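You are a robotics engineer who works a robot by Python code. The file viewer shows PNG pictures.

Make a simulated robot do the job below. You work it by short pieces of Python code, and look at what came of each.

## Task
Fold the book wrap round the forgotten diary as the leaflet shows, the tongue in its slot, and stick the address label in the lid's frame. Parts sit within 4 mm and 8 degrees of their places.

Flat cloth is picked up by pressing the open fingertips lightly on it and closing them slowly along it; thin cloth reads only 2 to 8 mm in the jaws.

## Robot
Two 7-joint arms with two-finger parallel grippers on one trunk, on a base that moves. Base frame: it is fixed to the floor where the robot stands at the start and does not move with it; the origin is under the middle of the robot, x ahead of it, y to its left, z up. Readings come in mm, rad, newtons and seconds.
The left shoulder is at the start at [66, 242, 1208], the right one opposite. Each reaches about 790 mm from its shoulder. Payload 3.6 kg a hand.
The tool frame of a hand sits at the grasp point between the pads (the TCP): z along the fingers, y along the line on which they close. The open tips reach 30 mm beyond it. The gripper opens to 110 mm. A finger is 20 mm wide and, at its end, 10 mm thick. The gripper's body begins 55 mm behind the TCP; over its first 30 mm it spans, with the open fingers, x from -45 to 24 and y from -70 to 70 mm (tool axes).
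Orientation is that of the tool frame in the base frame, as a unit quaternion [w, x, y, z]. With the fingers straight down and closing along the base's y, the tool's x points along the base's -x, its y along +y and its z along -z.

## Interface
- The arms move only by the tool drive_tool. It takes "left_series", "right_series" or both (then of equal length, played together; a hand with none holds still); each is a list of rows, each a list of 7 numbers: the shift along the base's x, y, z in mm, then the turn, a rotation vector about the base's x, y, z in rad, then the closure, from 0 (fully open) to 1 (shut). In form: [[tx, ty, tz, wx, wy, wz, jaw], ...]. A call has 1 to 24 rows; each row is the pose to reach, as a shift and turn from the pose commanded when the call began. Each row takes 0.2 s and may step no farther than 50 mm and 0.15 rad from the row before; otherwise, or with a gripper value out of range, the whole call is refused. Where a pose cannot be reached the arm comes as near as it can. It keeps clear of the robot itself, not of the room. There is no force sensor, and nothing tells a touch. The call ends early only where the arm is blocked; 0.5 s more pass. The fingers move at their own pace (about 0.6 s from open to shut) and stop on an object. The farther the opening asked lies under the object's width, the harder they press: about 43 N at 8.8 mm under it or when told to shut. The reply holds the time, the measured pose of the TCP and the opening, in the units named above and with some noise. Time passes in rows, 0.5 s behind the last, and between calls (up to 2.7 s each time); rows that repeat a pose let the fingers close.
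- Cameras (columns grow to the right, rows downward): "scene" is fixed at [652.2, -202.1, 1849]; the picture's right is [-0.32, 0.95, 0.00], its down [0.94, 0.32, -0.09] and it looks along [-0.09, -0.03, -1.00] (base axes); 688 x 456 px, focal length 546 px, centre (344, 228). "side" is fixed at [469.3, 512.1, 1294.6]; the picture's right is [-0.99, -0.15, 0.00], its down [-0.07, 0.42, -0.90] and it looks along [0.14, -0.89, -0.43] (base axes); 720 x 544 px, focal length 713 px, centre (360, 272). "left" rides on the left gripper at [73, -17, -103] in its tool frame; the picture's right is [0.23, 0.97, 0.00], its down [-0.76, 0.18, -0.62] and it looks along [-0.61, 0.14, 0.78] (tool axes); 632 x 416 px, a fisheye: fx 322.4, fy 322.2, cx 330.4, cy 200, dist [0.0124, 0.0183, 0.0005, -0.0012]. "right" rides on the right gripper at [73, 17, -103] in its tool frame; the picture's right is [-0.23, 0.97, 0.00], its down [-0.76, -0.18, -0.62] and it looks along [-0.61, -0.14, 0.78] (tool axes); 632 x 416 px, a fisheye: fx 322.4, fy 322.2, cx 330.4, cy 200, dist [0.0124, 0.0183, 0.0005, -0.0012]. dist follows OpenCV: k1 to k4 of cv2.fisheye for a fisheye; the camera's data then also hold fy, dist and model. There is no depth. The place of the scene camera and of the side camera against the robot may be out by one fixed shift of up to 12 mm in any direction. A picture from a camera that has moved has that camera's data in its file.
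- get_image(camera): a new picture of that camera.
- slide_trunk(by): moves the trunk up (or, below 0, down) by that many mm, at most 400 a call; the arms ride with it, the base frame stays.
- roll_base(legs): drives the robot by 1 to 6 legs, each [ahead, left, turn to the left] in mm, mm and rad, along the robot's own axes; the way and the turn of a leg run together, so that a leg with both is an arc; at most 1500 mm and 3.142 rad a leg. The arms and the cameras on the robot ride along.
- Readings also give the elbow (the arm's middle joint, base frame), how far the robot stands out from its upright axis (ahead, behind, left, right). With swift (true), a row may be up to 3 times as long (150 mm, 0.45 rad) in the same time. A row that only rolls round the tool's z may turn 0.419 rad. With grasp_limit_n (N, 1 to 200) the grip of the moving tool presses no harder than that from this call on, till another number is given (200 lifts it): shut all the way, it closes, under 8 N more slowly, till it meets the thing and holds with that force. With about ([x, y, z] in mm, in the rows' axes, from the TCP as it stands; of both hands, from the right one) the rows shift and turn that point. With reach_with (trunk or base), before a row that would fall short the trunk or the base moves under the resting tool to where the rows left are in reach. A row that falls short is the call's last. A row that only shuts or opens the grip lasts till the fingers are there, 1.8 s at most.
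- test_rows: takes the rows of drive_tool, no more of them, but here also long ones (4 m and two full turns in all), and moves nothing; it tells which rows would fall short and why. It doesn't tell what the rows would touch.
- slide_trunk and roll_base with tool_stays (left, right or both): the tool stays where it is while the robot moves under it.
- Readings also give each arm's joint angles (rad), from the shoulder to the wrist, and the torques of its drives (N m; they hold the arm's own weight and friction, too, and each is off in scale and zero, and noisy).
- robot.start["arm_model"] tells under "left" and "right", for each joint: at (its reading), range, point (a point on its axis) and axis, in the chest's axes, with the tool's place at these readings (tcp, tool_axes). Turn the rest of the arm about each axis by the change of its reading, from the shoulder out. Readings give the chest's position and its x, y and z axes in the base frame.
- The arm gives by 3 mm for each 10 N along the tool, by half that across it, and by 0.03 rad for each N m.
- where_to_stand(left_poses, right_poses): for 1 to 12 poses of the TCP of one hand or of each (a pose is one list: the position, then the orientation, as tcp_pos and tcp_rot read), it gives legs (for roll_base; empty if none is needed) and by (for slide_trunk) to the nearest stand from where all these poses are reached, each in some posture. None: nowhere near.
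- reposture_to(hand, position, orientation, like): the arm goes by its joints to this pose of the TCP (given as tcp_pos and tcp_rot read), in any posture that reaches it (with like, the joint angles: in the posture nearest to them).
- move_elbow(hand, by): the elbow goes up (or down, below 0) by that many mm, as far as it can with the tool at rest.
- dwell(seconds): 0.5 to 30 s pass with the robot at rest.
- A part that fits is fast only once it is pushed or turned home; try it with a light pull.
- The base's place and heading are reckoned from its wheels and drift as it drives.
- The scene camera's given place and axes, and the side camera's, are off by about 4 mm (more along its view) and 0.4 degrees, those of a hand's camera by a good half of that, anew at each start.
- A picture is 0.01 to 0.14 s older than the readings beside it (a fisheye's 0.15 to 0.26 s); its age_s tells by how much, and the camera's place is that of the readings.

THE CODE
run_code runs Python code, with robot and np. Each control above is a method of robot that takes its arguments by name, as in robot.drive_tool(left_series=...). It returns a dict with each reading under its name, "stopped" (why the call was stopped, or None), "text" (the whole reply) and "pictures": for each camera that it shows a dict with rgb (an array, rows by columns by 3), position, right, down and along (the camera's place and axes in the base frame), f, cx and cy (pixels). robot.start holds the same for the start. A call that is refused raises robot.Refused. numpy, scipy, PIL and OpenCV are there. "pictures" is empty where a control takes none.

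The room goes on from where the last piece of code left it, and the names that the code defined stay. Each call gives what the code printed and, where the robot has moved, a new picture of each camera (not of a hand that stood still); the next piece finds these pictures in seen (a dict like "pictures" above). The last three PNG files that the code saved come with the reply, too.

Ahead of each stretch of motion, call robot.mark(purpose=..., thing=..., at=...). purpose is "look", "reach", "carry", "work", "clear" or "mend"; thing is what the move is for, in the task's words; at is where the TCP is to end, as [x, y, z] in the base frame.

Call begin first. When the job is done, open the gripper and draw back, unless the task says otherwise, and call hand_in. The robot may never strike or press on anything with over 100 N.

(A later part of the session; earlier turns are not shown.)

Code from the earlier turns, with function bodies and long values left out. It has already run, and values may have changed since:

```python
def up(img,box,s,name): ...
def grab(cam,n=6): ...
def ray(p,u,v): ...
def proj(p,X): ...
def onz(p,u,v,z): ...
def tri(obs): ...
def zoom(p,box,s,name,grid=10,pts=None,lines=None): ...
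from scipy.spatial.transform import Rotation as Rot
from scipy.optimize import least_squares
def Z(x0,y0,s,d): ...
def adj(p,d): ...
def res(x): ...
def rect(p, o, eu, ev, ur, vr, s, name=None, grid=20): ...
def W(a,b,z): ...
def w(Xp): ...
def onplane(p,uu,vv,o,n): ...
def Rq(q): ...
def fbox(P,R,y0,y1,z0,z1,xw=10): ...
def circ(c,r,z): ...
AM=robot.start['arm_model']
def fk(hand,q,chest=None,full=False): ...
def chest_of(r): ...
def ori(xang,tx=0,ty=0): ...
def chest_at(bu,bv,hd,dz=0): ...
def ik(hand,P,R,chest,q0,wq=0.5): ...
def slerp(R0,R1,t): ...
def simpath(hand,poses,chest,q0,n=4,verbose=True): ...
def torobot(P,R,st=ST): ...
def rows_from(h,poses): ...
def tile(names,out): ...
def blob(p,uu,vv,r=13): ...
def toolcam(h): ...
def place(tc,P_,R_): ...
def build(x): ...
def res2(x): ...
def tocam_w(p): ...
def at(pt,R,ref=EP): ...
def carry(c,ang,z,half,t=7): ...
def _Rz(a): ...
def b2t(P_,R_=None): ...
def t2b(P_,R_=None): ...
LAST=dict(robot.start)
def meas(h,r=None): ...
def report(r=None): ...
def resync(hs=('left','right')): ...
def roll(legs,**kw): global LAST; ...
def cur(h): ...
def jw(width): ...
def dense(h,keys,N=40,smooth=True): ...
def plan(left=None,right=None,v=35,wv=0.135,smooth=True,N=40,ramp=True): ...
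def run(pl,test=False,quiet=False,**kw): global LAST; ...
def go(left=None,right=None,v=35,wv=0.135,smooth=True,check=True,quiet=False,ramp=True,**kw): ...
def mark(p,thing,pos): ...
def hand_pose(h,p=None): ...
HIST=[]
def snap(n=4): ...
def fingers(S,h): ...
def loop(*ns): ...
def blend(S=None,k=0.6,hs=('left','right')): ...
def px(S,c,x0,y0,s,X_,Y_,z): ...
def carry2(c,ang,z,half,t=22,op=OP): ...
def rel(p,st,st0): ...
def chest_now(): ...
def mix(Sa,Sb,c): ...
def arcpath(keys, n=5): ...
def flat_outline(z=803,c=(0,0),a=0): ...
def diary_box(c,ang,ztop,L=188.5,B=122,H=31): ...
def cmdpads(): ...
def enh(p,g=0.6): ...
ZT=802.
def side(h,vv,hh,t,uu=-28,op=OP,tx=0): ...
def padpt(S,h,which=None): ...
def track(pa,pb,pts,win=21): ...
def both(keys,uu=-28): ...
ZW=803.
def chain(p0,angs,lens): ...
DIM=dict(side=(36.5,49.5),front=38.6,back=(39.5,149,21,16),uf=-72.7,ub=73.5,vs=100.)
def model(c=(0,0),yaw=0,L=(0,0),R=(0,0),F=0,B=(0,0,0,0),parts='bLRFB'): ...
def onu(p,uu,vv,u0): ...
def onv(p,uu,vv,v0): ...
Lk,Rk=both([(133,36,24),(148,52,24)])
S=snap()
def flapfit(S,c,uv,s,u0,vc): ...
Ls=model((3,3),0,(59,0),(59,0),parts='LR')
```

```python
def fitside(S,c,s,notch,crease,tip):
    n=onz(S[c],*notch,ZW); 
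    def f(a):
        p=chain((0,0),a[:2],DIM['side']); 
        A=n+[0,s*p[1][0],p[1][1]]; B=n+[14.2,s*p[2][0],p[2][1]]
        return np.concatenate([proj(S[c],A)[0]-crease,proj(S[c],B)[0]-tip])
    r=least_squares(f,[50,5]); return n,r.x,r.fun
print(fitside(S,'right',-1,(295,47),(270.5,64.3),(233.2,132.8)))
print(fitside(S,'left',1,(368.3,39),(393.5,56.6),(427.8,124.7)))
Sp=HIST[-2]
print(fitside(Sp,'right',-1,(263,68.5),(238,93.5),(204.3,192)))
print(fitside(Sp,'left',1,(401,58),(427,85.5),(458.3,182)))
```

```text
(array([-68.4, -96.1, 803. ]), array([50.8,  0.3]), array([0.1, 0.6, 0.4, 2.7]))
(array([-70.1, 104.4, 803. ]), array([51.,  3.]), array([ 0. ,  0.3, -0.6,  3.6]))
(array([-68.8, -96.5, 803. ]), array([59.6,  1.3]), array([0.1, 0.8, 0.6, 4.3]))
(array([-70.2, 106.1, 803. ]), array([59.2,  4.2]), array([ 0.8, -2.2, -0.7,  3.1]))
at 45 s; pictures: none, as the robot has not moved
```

```python
VC=4.0
def skeys(h,keys): return [side(h,k[0]+(VC if h=='left' else -VC),k[1],k[2],k[3],k[4]) for k in keys]
Lk=skeys('left',[(130,57,24,-32,70),(110,63,24,-34,70),(94,65,24,-34,64),(80,60,24,-34,52),(72,50,24,-34,42),(67,40.5,24,-34,35)])
Rk=skeys('right',[(132,56,24,8,70),(110,61,24,15,70),(96,61,25,15,64),(86,56,26,15,50),(81,49,27,15,39),(78,41.5,28,15,30)])
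mark('work','side flaps of the book wrap',Lk[-1][0])
go(Lk,Rk,v=[18,12,10,9,8,7],wv=0.06)
S=snap()
Ls=model((2.5,4),0,(93,88),(93,88),parts='LR')
zoom(enh(S['right']),(100,0,632,280),2.6,'a.png',lines=Ls); zoom(enh(S['left']),(20,0,550,280),2.6,'b.png',lines=Ls); zoom(enh(S['side']),(250,190,490,350),5,'c.png',lines=Ls)
```

```text
test 12 rows: every row is in reach
NOTE ["left joints allow a turn about the tool's z of: [1.222, -5.411]", "right joints allow a turn about the tool's z of: [2.269, -3.84]"]
t 48.7 stopped None base [226.6, -127.8, -0.499] chest [266.3, -144.5, 1212.0] out [621.0, 303.0, 310.0, 471.0]
left tcp [-36.1  68.4 879.2] meas-cmd [-2.1  1.2  2.2] rot(mrad) [-1.6 -6.1  0.8] w 35.1 elbow [ -56.  394. 1198.]
    q [1.712, 0.072, -2.11, 1.503, -1.744, 0.717, -1.679] tau [13.54, -0.7, 6.38, -0.7, 0.0, -0.01, -0.05]
right tcp [ 15.1 -74.6 879.6] meas-cmd [0.1 0.3 2.6] rot(mrad) [-0.6 -4.2  6.6] w 29.4 elbow [-268. -206. 1053.]
    q [1.019, 0.579, -0.881, 1.232, 2.005, -1.813, 0.791] tau [19.02, 2.97, 6.78, 1.95, -0.02, 0.13, 0.06]
at 49 s; pictures: scene, right, left, side, a.png, b.png, c.png
```

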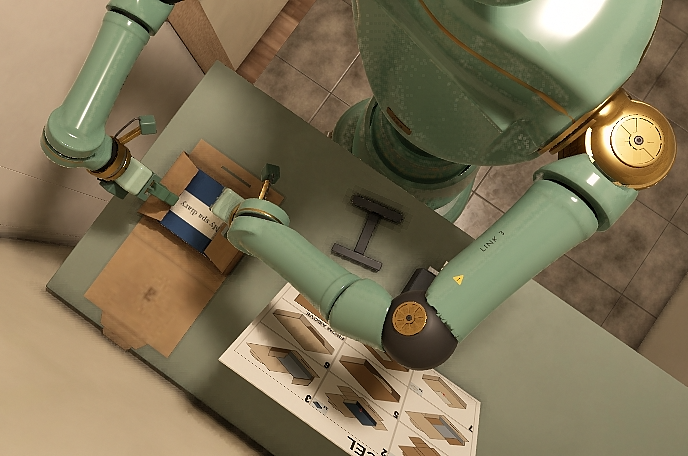

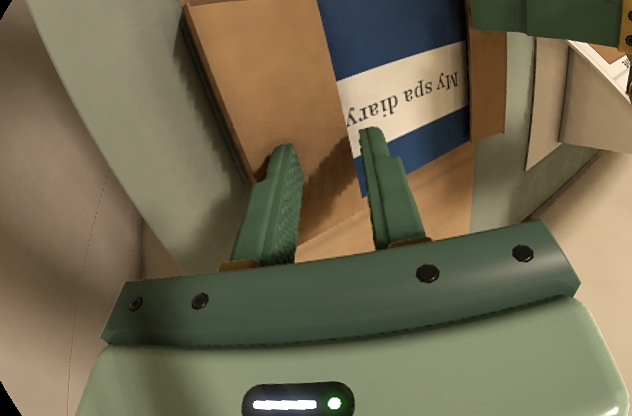

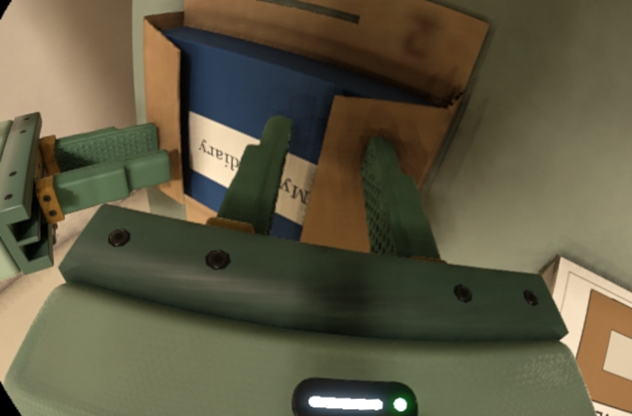

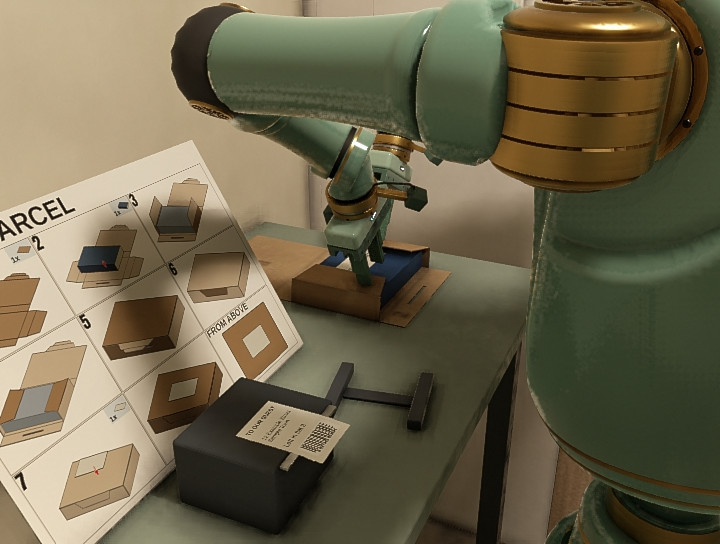

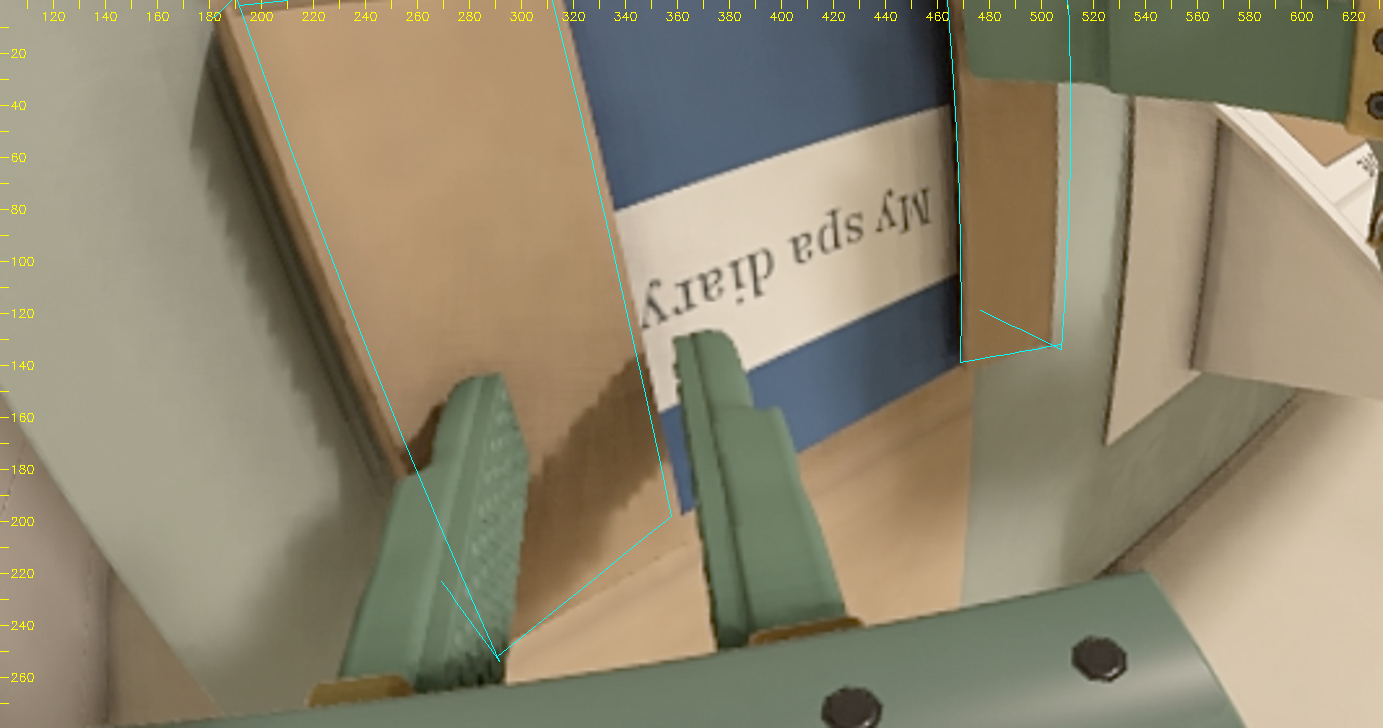

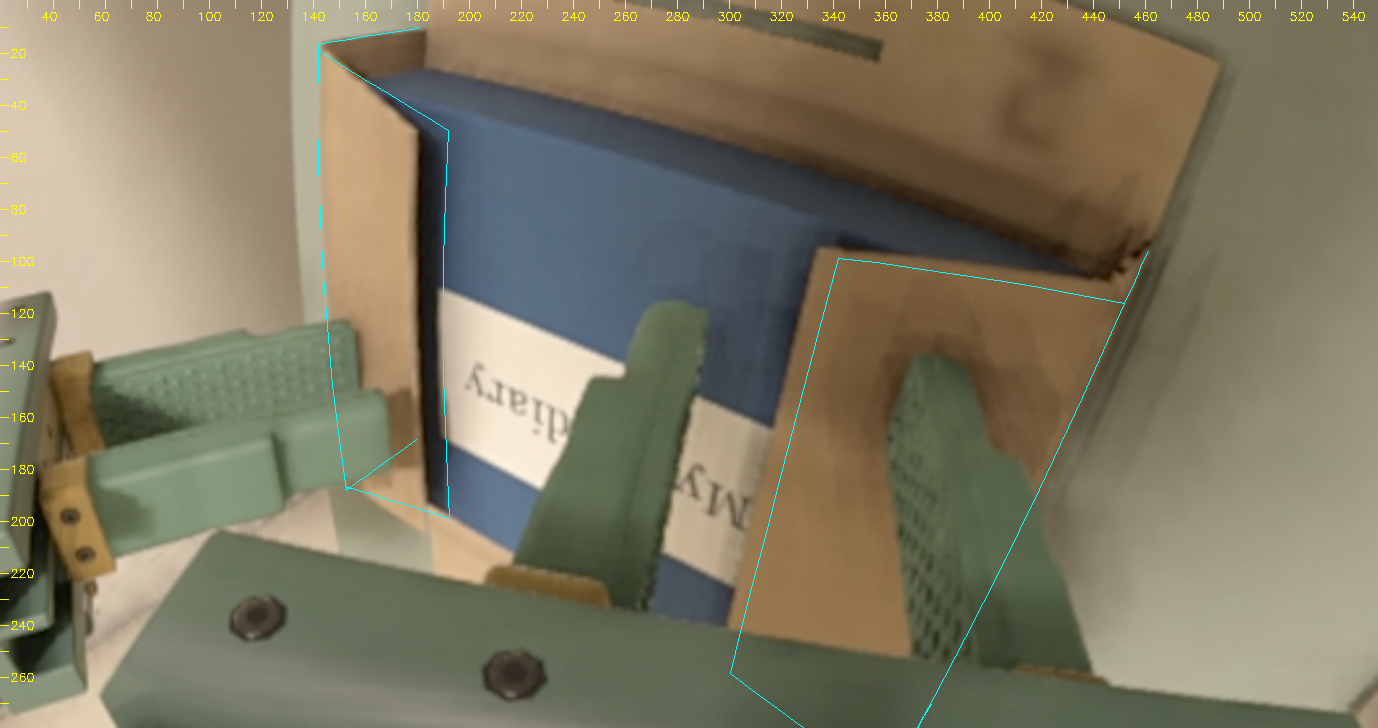

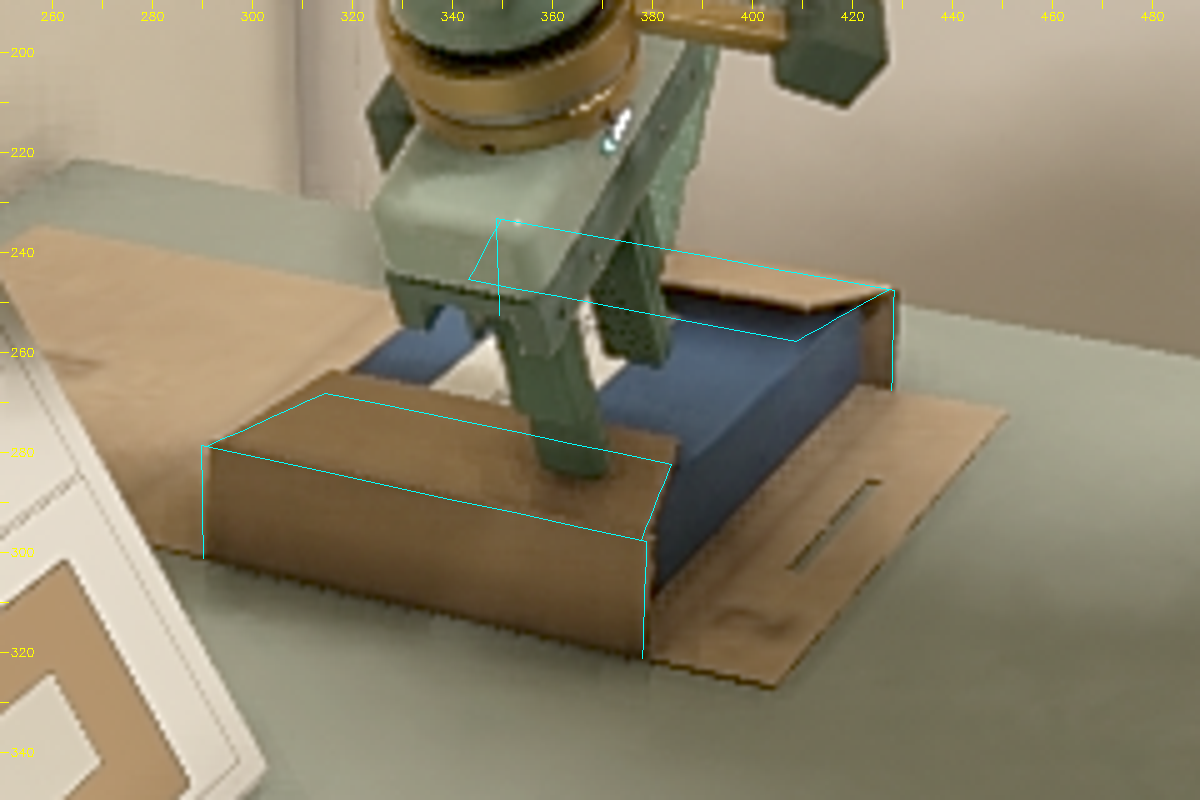

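```python
def tipbox(op,s): return np.array([[x_,s*(op/2+y_),30] for x_ in (-10,10) for y_ in (0,8)])
def oriL(back,t,head=180):
    # sideways tilt t about the hand's x first, then tipped back about the table's v
    return Rot.from_euler('y',-back,degrees=True).as_matrix()@ori(head,0,-t)
def holdL(uu,vv,hlow,back,t,op):
    R_=oriL(back,t); P_,_=at((uu,vv,0),R_,(10,op/2,30))
    low=min((P_+R_@p)[2] for p in tipbox(op,1)); P_[2]+=ZT+hlow-low
    return (P_,R_,jw(op))
print(oriL(45,0).round(2))
Lk=[holdL(-42,68,37,18,20,45),holdL(-41,62,36.5,36,14,85),holdL(-40,59,36,43,7,110),holdL(-40,59,34,45,0,110)]
r0=side('right',80-VC,39,28,15,30); Rk=[r0]*4
simpath('left',[p[:2] for p in Lk],chest_now(),LAST['left_joint angles'],n=2);
mark('work','side flaps of the book wrap',Lk[-1][0])
go(Lk,Rk,v=14,wv=0.09)
S=snap()
Ls=model((2.5,4),0,(92,89),(92,89),parts='LRF')
zoom(enh(S['right']),(100,0,632,280),2.6,'a.png',lines=Ls); zoom(enh(S['left']),(80,0,610,280),2.6,'b.png',lines=Ls); zoom(enh(S['side']),(250,190,490,350),5,'c.png',lines=Ls)
```

```text
[[-0.7  0.   0.7]
 [ 0.   1.   0. ]
 [-0.7  0.  -0.7]]
left [-43.6  57.1 878.8] err 0.0  1.77 -0.07 -2.19  1.60 -2.30  0.87 -1.21 elbow [ -67.  356. 1216.]
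left [-56.1  28.  877.8] err 0.0  1.80 -0.34 -2.30  1.54 -2.54  1.18 -1.04 elbow [-107.  281. 1221.]
left [-57.6   8.1 872.2] err 0.0  1.58 -0.38 -2.15  1.34 -2.79  1.57 -1.37 elbow [-120.  270. 1160.]
left [-54.1   4.  864.3] err 14.7  1.50 -0.38 -2.09  1.25 -2.84  1.67 -1.52 elbow [-124.  270. 1140.]
test 12 rows: left hand would fall short: row 12 (row 12: joint 2, 5 at its end (1 is at the shoulder); short by 4.0 mm and 0.052 rad; the last pose is in reach with the trunk moved by -50.0 mm; with reach_with the robot looks for a place from which the rows are in reach)
at 49 s; pictures: scene, side, a.png, b.png, c.png
```

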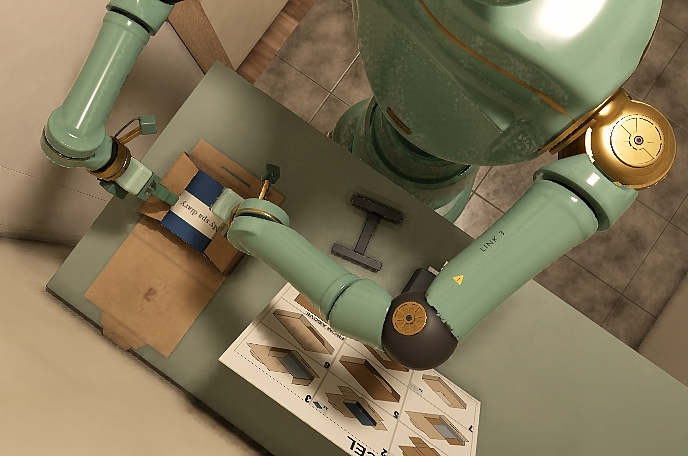

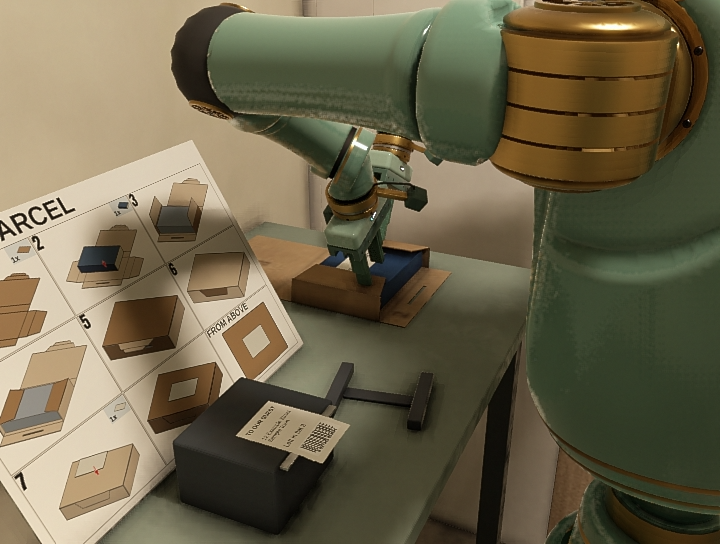

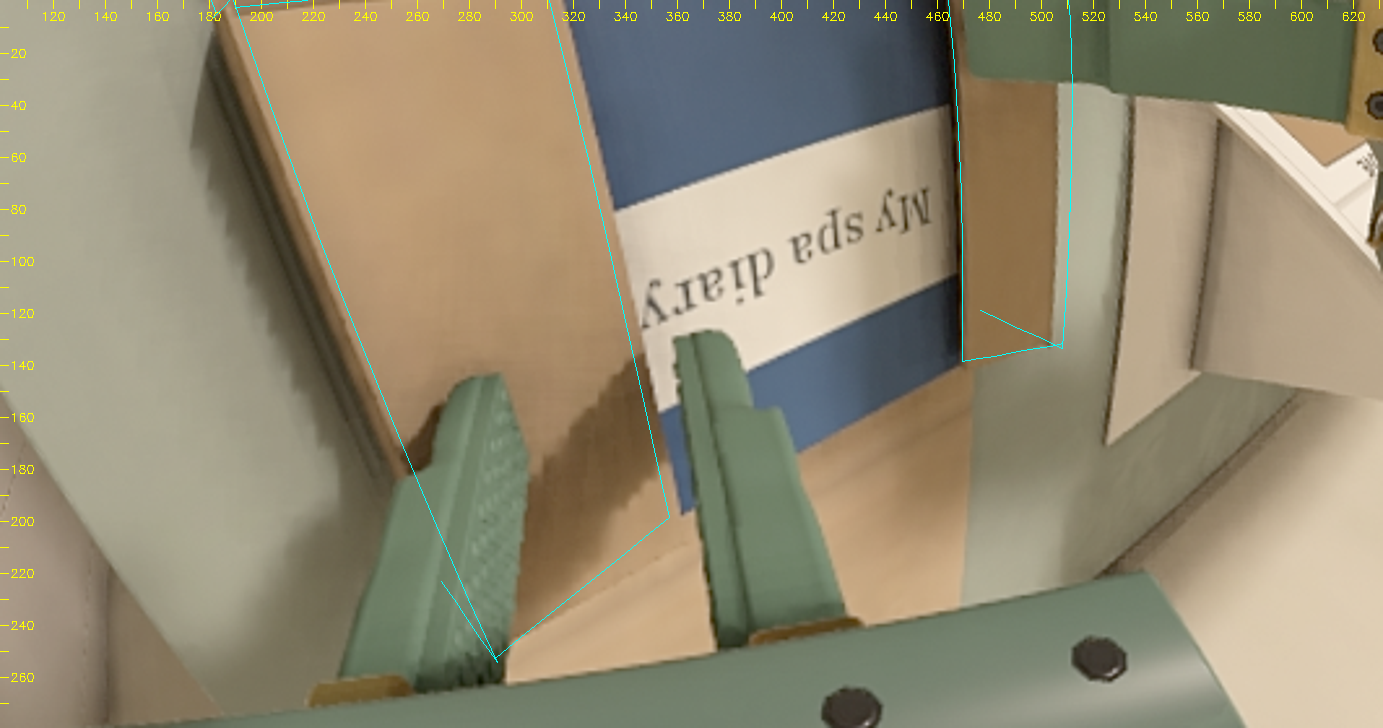

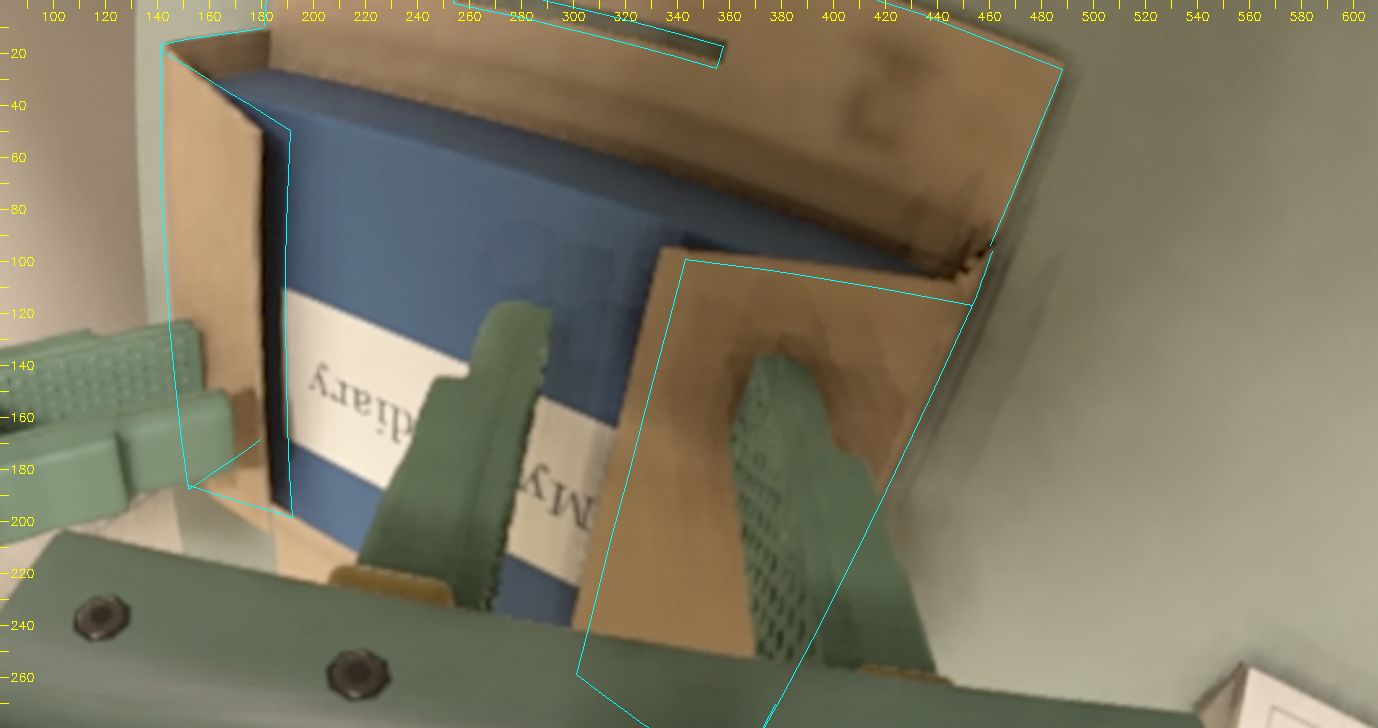

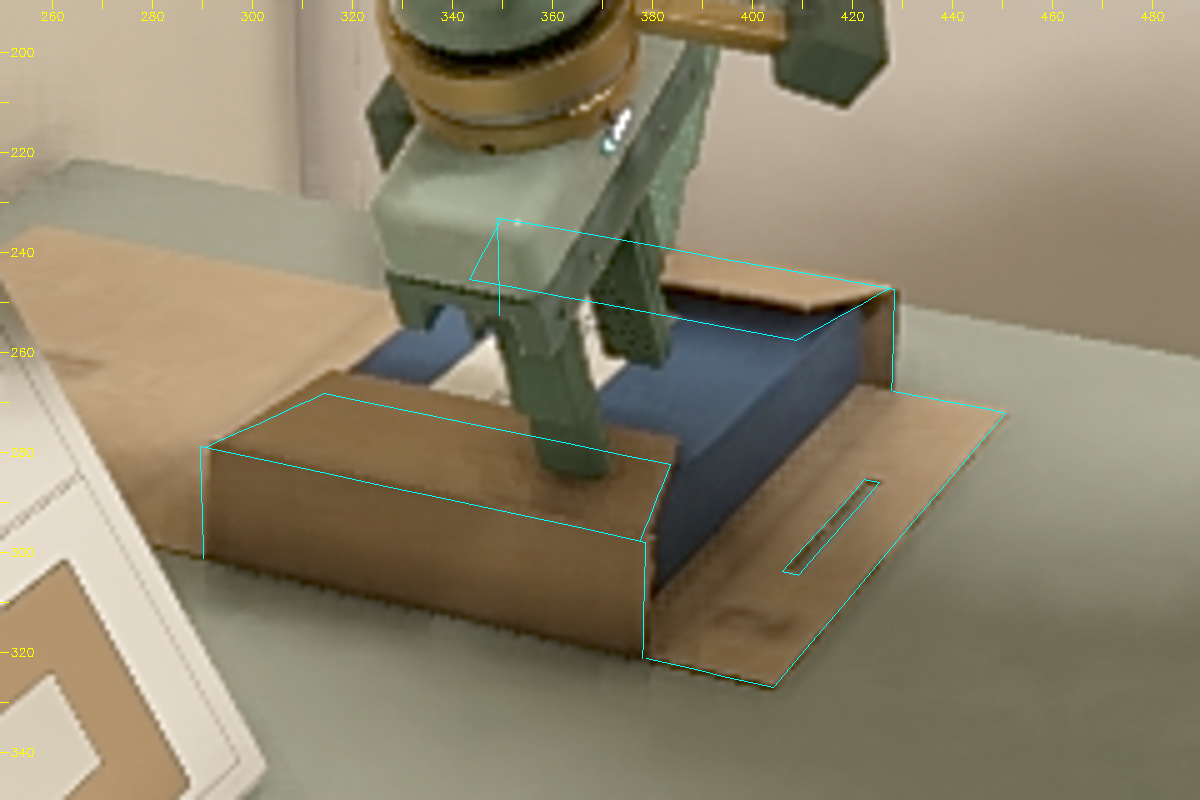

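```python
def Ry(d): return Rot.from_euler('y',d,degrees=True).as_matrix()
def Rx(d): return Rot.from_euler('x',d,degrees=True).as_matrix()
def foreaft(pitch,lean=0,head=270):
    # jaws fore and aft; pitch: wrist toward the robot; lean: wrist toward +v
    return Ry(-pitch)@Rx(-lean)@ori(head)
def lidR(back,t): return Ry(-back)@ori(180,0,t)
LP=[holdL(-40,59,36,30,7,110)[:2],holdL(-40,59,34,35,0,110)[:2],at((-100,60,880),Ry(-20)@ori(220),(0,0,30)),at((-112,74,802),foreaft(3),(0,12,30)),at((-85,78,835),foreaft(35,15),(0,12,30)),at((-73,82,827),foreaft(50,30),(0,0,30)),at((-73,82,827),foreaft(25,35),(0,20,30))]
RP=[at((90,-120,860),lidR(20,15),(0,-30,30)),at((160,-96,802),lidR(25,3),(10,-55,30)),at((135,-96,862),lidR(30,25),(10,-55,30)),at((82,-96,887),lidR(35,30),(10,-55,30)),at((135,-72,825),lidR(35,35),(0,0,30)),at((60,-72,900),lidR(20,35),(0,0,30)),at((-20,-65,920),lidR(0,25),(0,0,30)),at((-30,-60,844),lidR(0,25),(0,0,30)),
    at((-70,0,880),foreaft(5,-10,230),(0,0,30)),at((-112,4,838),foreaft(6),(0,22,30)),at((-82,4,830),foreaft(57),(0,7,30))]
base_now=b2t([*LAST['robot x, y, heading'][:2],0]); hd_now=np.degrees(LAST['robot x, y, heading'][2])+16.55
def chest_alt(du,dv,dh,dz):
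    cp,cR=chest_now(); Rz=_Rz(np.radians(dh)); return base_now+[du,dv,dz]+Rz@(cp-base_now),Rz@cR
for alt in [(0,0,0,0),(0,0,0,-90),(0,-50,0,-60),(10,-60,5,-60)]:
    print(alt); ch=chest_alt(*alt)
    for h,PP in (('left',LP),('right',RP)):
        o=simpath(h,[cur(h)]+PP,ch,LAST[h+'_joint angles'],n=3,verbose=False)[1:]
        lo,hi=np.array(AM[h]['range']).T
        print(' ',h,'err',[round(a[1]) for a in o],'margin',[(int(np.argmin(np.minimum(a[0]-lo,hi-a[0])))+1,round(float(np.min(np.minimum(a[0]-lo,hi-a[0]))),2)) for a in o],'elbow v',[int(a[2][3][1]) for a in o],'z',[int(a[2][3][2]) for a in o])
```

```text
(0, 0, 0, 0)
  left err [0, 0, 0, 0, 0, 54, 43] margin [(2, 0.02), (2, 0.02), (5, 0.1), (5, 0.05), (5, 0.02), (2, 0.02), (5, 0.02)] elbow v [269, 269, 332, 362, 327, 275, 455] z [1199, 1133, 1130, 1042, 1197, 1239, 1136]
  right err [0, 0, 0, 0, 0, 0, 0, 0, 0, 0, 0] margin [(2, 0.97), (2, 0.61), (2, 0.88), (4, 0.97), (4, 0.74), (5, 0.9), (5, 0.72), (5, 0.88), (4, 0.58), (4, 0.54), (4, 0.3)] elbow v [-202, -105, -180, -225, -155, -221, -249, -237, -234, -219, -244] z [1052, 1054, 1046, 1035, 1029, 1053, 1094, 1058, 1061, 1042, 1008]
(0, 0, 0, -90)
  left err [0, 0, 0, 0, 0, 32, 25] margin [(2, 0.02), (2, 0.02), (2, 0.26), (2, 0.36), (5, 0.02), (2, 0.02), (5, 0.02)] elbow v [271, 267, 328, 360, 368, 277, 430] z [1198, 1134, 1139, 1039, 1122, 1231, 1167]
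  right err [0, 0, 0, 0, 0, 0, 0, 0, 0, 0, 0] margin [(2, 1.02), (2, 0.7), (2, 0.92), (4, 0.88), (2, 0.89), (5, 0.77), (5, 0.5), (5, 0.69), (4, 0.51), (4, 0.43), (4, 0.06)] elbow v [-218, -135, -196, -239, -186, -237, -259, -255, -243, -227, -257] z [1001, 994, 992, 980, 958, 1001, 1051, 1010, 1018, 991, 942]
(0, -50, 0, -60)
  left err [0, 0, 0, 0, 0, 52, 46] margin [(2, 0.12), (2, 0.02), (2, 0.3), (2, 0.45), (5, 0.02), (2, 0.02), (5, 0.02)] elbow v [248, 221, 295, 338, 327, 228, 473] z [1226, 1208, 1226, 1128, 1185, 1253, 1096]
  right err [0, 0, 0, 0, 0, 0, 0, 0, 0, 0, 0] margin [(2, 0.94), (2, 0.6), (2, 0.85), (4, 0.83), (2, 0.83), (5, 0.9), (5, 0.63), (5, 0.82), (4, 0.52), (4, 0.48), (4, 0.16)] elbow v [-249, -155, -227, -271, -218, -273, -293, -287, -266, -246, -276] z [1013, 1012, 1005, 993, 971, 1012, 1062, 1022, 1033, 1011, 961]
(10, -60, 5, -60)
  left err [0, 0, 0, 0, 0, 54, 47] margin [(2, 0.06), (2, 0.02), (2, 0.29), (2, 0.42), (5, 0.02), (2, 0.02), (5, 0.02)] elbow v [252, 240, 312, 353, 334, 247, 477] z [1222, 1182, 1188, 1085, 1182, 1250, 1090]
  right err [0, 0, 0, 0, 0, 0, 0, 0, 0, 0, 0] margin [(4, 0.91), (2, 0.76), (4, 0.99), (4, 0.68), (2, 0.99), (4, 0.88), (5, 0.64), (4, 0.73), (4, 0.4), (4, 0.36), (4, 0.09)] elbow v [-275, -185, -253, -295, -248, -299, -314, -309, -282, -259, -283] z [1010, 997, 998, 995, 962, 1012, 1061, 1023, 1033, 1010, 964]
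at 49 s; pictures: none, as the robot has not moved
```

```python
LP=[holdL(-41,62,36,20,12,90)[:2],holdL(-40,59,34,24,0,110)[:2],at((-100,60,880),Ry(-12)@Rx(-10)@ori(220),(0,0,30)),at((-112,74,802),foreaft(3),(0,12,30)),at((-100,78,828),foreaft(15,20),(0,12,30)),at((-73,88,827),foreaft(18,48),(0,0,30)),at((-73,88,827),foreaft(22,48),(0,20,30))]
for alt in [(0,0,0,0),(0,0,0,-50),(0,-30,0,-50)]:
    print(alt); ch=chest_alt(*alt)
    for h,PP in (('left',LP),):
        o=simpath(h,[cur(h)]+PP,ch,LAST[h+'_joint angles'],n=4,verbose=True)[1:]
```

```text
(0, 0, 0, 0)
left [-34.   67.2 877. ] err 0.0  1.70  0.07 -2.10  1.48 -1.72  0.72 -1.72 elbow [ -56.  394. 1195.]
left [-44.8  24.2 879.3] err 0.0  1.82 -0.29 -2.26  1.40 -2.05  0.94 -1.33 elbow [ -97.  295. 1228.]
left [-43.1   4.  867.5] err 0.0  1.56 -0.38 -2.04  1.08 -2.35  1.45 -1.71 elbow [-121.  269. 1158.]
left [-106.1   65.2  908.9] err 0.0  1.53 -0.00 -1.79  1.70 -2.49  1.55 -0.91 elbow [ -68.  371. 1151.]
left [-101.6   74.   832.6] err 0.0  1.28 -0.06 -1.70  1.39 -2.53  1.69 -0.36 elbow [ -96.  357. 1081.]
left [-95.7  88.3 858.3] err 0.0  1.23  0.19 -1.68  1.80 -2.84  1.47 -0.10 elbow [ -84.  434. 1067.]
left [-79.2 110.3 846.1] err 6.3  0.70  0.45 -1.23  1.87 -2.84  0.90 -0.45 elbow [-175.  535.  969.]
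left [-62.  110.3 853.1] err 2.2  0.66  0.43 -1.15  1.85 -2.84  0.91 -0.57 elbow [-182.  532.  962.]
(0, 0, 0, -50)
left [-34.   67.2 877. ] err 0.0  1.80  0.10 -2.06  1.55 -1.67  0.79 -1.73 elbow [ -55.  403. 1178.]
left [-44.8  24.2 879.3] err 0.0  1.95 -0.26 -2.20  1.47 -1.96  0.98 -1.38 elbow [ -98.  303. 1216.]
left [-43.1   4.  867.5] err 0.0  1.75 -0.38 -2.07  1.18 -2.17  1.43 -1.68 elbow [-116.  268. 1160.]
left [-106.1   65.2  908.9] err 0.0  1.73 -0.01 -1.81  1.75 -2.29  1.49 -0.85 elbow [ -63.  367. 1162.]
left [-101.6   74.   832.6] err 0.0  1.48 -0.06 -1.78  1.48 -2.32  1.64 -0.26 elbow [ -77.  354. 1088.]
left [-95.7  88.3 858.3] err 0.0  1.45  0.18 -1.75  1.88 -2.68  1.45  0.01 elbow [ -61.  427. 1077.]
left [-79.2 110.3 846.1] err 1.0  0.96  0.50 -1.42  1.99 -2.84  0.93 -0.19 elbow [-125.  541.  970.]
left [-62.  110.3 853.1] err 1.9  0.89  0.49 -1.31  1.97 -2.84  0.97 -0.35 elbow [-135.  540.  957.]
(0, -30, 0, -50)
left [-34.   67.2 877. ] err 0.0  1.82  0.18 -2.08  1.65 -1.70  0.76 -1.70 elbow [ -51.  400. 1185.]
left [-44.8  24.2 879.3] err 0.0  1.97 -0.17 -2.20  1.60 -2.04  0.98 -1.31 elbow [ -87.  297. 1224.]
left [-43.1   4.  867.5] err 0.0  1.93 -0.38 -2.25  1.35 -1.92  1.20 -1.50 elbow [-118.  241. 1207.]
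left [-106.1   65.2  908.9] err 0.0  1.97 -0.01 -2.03  1.87 -2.06  1.17 -0.64 elbow [ -70.  341. 1230.]
left [-101.6   74.   832.6] err 0.0  1.71 -0.05 -2.04  1.61 -2.00  1.32 -0.06 elbow [ -66.  329. 1152.]
left [-95.7  88.3 858.3] err 0.0  1.72  0.18 -2.03  1.98 -2.52  1.16  0.33 elbow [ -50.  399. 1153.]
left [-79.2 110.3 846.1] err 1.1  1.07  0.61 -1.55  2.06 -2.84  0.83 -0.04 elbow [-114.  539. 1001.]
left [-62.  110.3 853.1] err 0.0  0.96  0.60 -1.40  2.04 -2.84  0.89 -0.23 elbow [-128.  540.  980.]
at 49 s; pictures: none, as the robot has not moved
```

```python
Lk=[holdL(-42,68,37,14,21,45),holdL(-42,62,36.5,22,15,85),holdL(-42,59,36,24,7,110),holdL(-42,59,33,24,0,110)]
r0=side('right',82-VC,39,30,18,22); Rk=[side('right',80-VC,39,29,17,26),r0,r0,r0]
ok=go(Lk,Rk,v=14,wv=0.08)
S=snap()
Ls=model((2.5,4),0,(92,89),(92,89),parts='LRF')
zoom(enh(S['right']),(100,0,632,280),2.6,'a.png',lines=Ls); zoom(enh(S['left']),(80,0,610,280),2.6,'b.png',lines=Ls); zoom(enh(S['side']),(250,190,490,350),5,'c.png',lines=Ls)
```

```text
test 10 rows: every row is in reach
NOTE ["left joints allow a turn about the tool's z of: [1.396, -4.887]", "right joints allow a turn about the tool's z of: [2.443, -3.84]"]
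t 51.0 stopped None base [226.6, -127.9, -0.499] chest [267.1, -145.9, 1208.8] out [628.0, 303.0, 312.0, 468.0]
left tcp [-47.8   4.4 868.5] meas-cmd [-2.8  0.4  2. ] rot(mrad) [ -0.5 -10.9  -0.9] w 109.5 elbow [-120.  260. 1176.]
    q [1.649, -0.408, -2.133, 1.129, -2.225, 1.379, -1.62] tau [11.78, -1.78, 5.53, -1.2, -0.04, -0.15, -0.01]
right tcp [ 17.4 -83.  875. ] meas-cmd [-0.6  0.5  2.5] rot(mrad) [3.5 0.8 8.4] w 21.8 elbow [-272. -205. 1046.]
    q [1.009, 0.569, -0.834, 1.175, 2.032, -1.84, 0.742] tau [19.64, 2.29, 7.16, 2.24, 0.31, 0.23, 0.02]
at 51 s; pictures: scene, right, left, side, a.png, b.png, c.png
```

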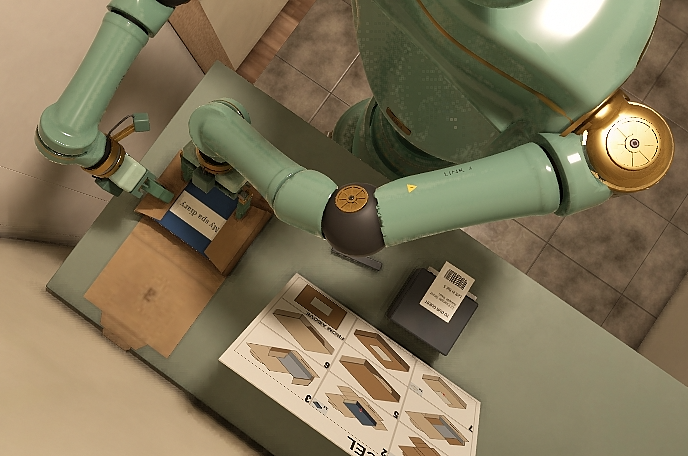

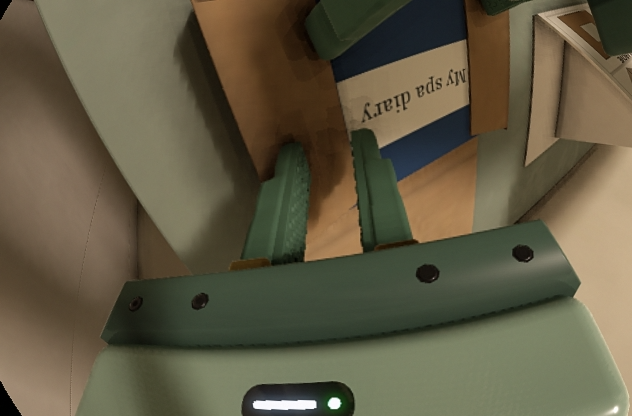

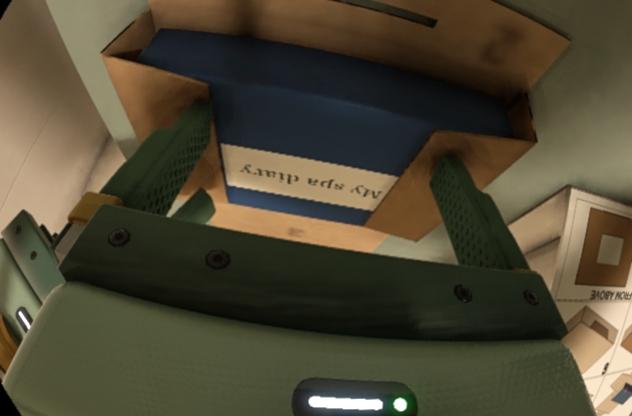

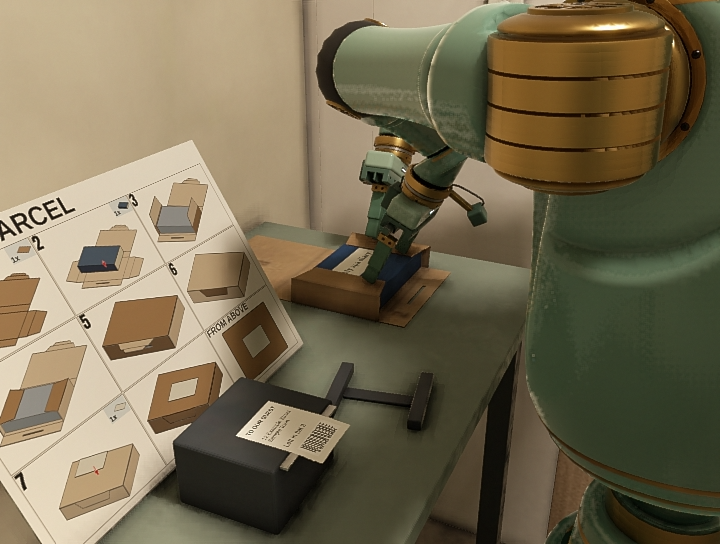

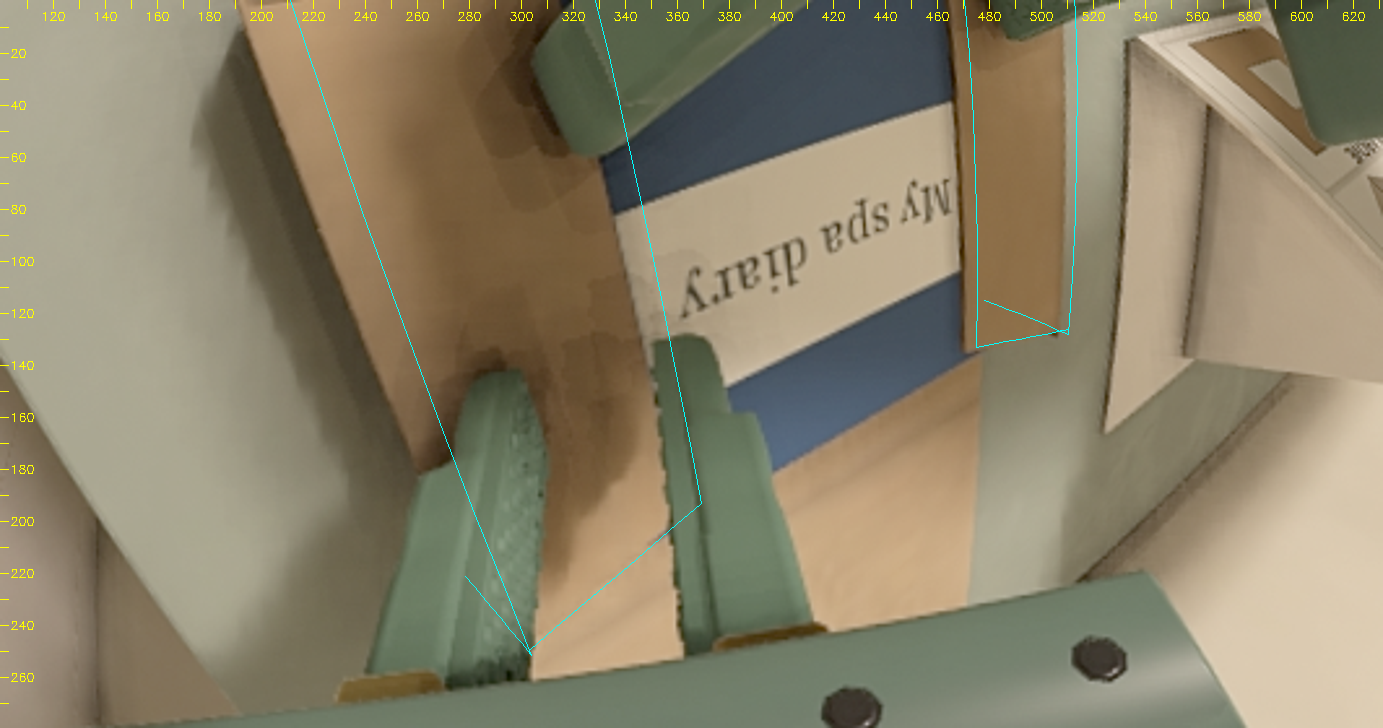

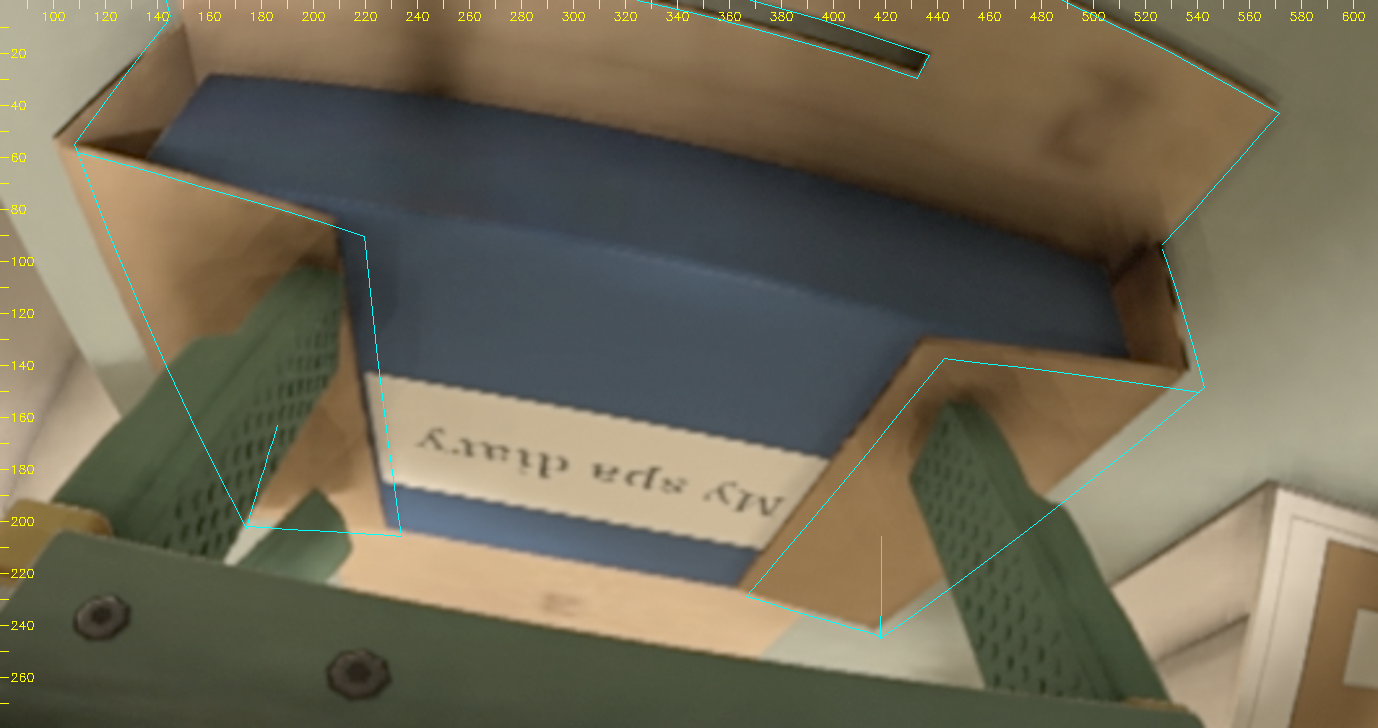

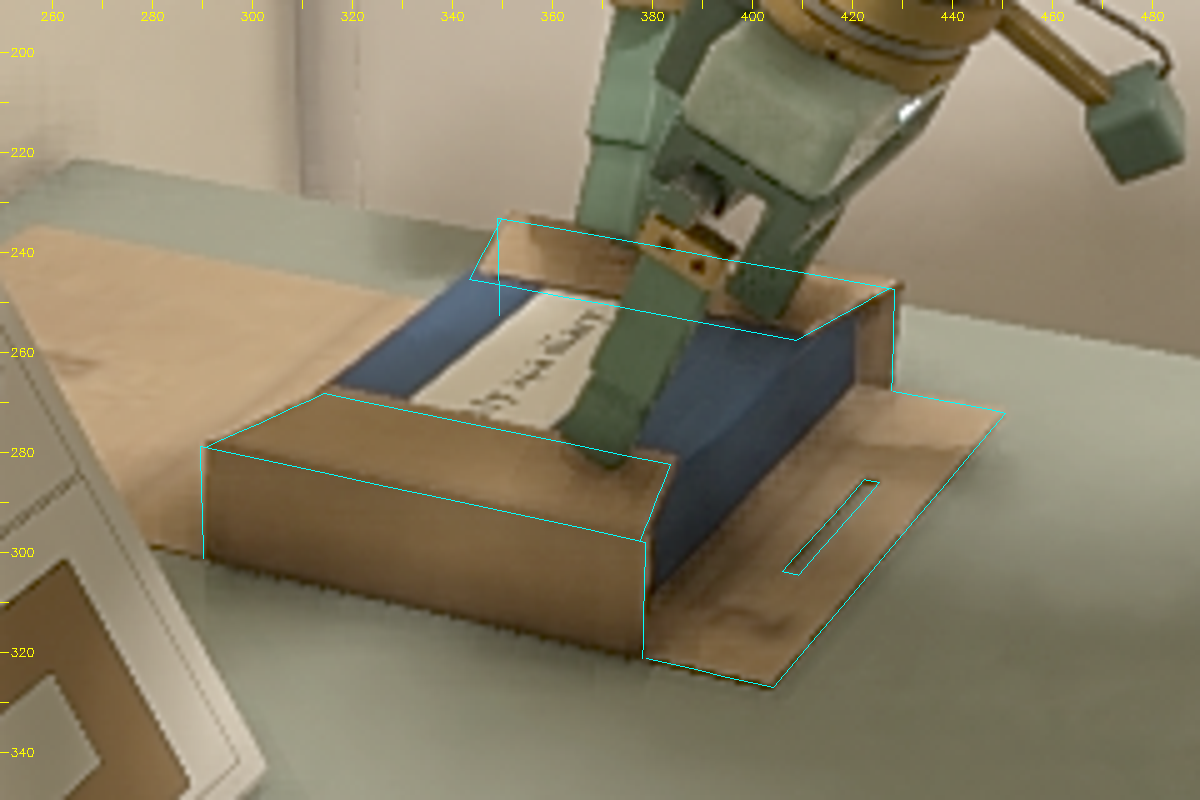

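```python
def lidpose(uu,vv,hh,back,t,op=110): return (*at((uu,vv,ZT+hh),lidR(back,t),(10,-op/2,30)),jw(op))
l1=holdL(-42,56.5,29,24,0,110)
Rk=[lidpose(35,-92,58,4,28,30),lidpose(105,-108,48,14,16,90),lidpose(160,-102,8,22,3)]
arc=[lidpose(160,-95,0,22,3),lidpose(150,-92,40,26,22),lidpose(120,-85,70,30,30),lidpose(84,-85,80,35,30)]
run({'left':[l1]*7,'right':Rk+arc},test=True)
mark('reach','lid of the book wrap',Rk[-1][0])
go([l1]*3,Rk,v=[16,28,20],wv=0.11)
S=snap()
Ls=model((2.5,4),0,(92,89),(88,92),parts='RB')
zoom(enh(S['right']),(100,0,632,280),2.6,'a.png',lines=Ls+fingers(S,'right')); zoom(enh(S['left']),(80,0,610,280),2.6,'b.png'); zoom(enh(S['side']),(220,170,460,330),5,'c.png',lines=Ls+fingers(S,'right'))
```

```text
test 7 rows: every row is in reach
test 10 rows: every row is in reach
NOTE ["left joints allow a turn about the tool's z of: [1.396, -2.094]", "right joints allow a turn about the tool's z of: [2.443, -3.491]"]
t 54.0 stopped None base [226.6, -127.8, -0.499] chest [266.6, -144.9, 1211.2] out [710.0, 303.0, 312.0, 354.0]
left tcp [-48.1   4.3 869.8] meas-cmd [-3.   2.8  7.3] rot(mrad) [  1.9 -10.5  -2.4] w 109.6 elbow [-121.  261. 1167.]
    q [1.602, -0.4, -2.091, 1.107, -2.292, 1.421, -1.658] tau [8.39, -2.74, 4.24, -0.31, 0.46, -0.64, 0.13]
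right tcp [156.4 -47.6 847.2] meas-cmd [-0.5  1.1  3. ] rot(mrad) [0.2 3.2 7. ] w 108.3 elbow [-196. -101. 1066.]
    q [1.168, 0.19, -0.984, 0.754, 1.215, -1.292, 0.583] tau [25.5, -0.35, 5.77, 3.08, -0.07, 0.33, 0.04]
at 54 s; pictures: scene, right, side, a.png, b.png, c.png
```

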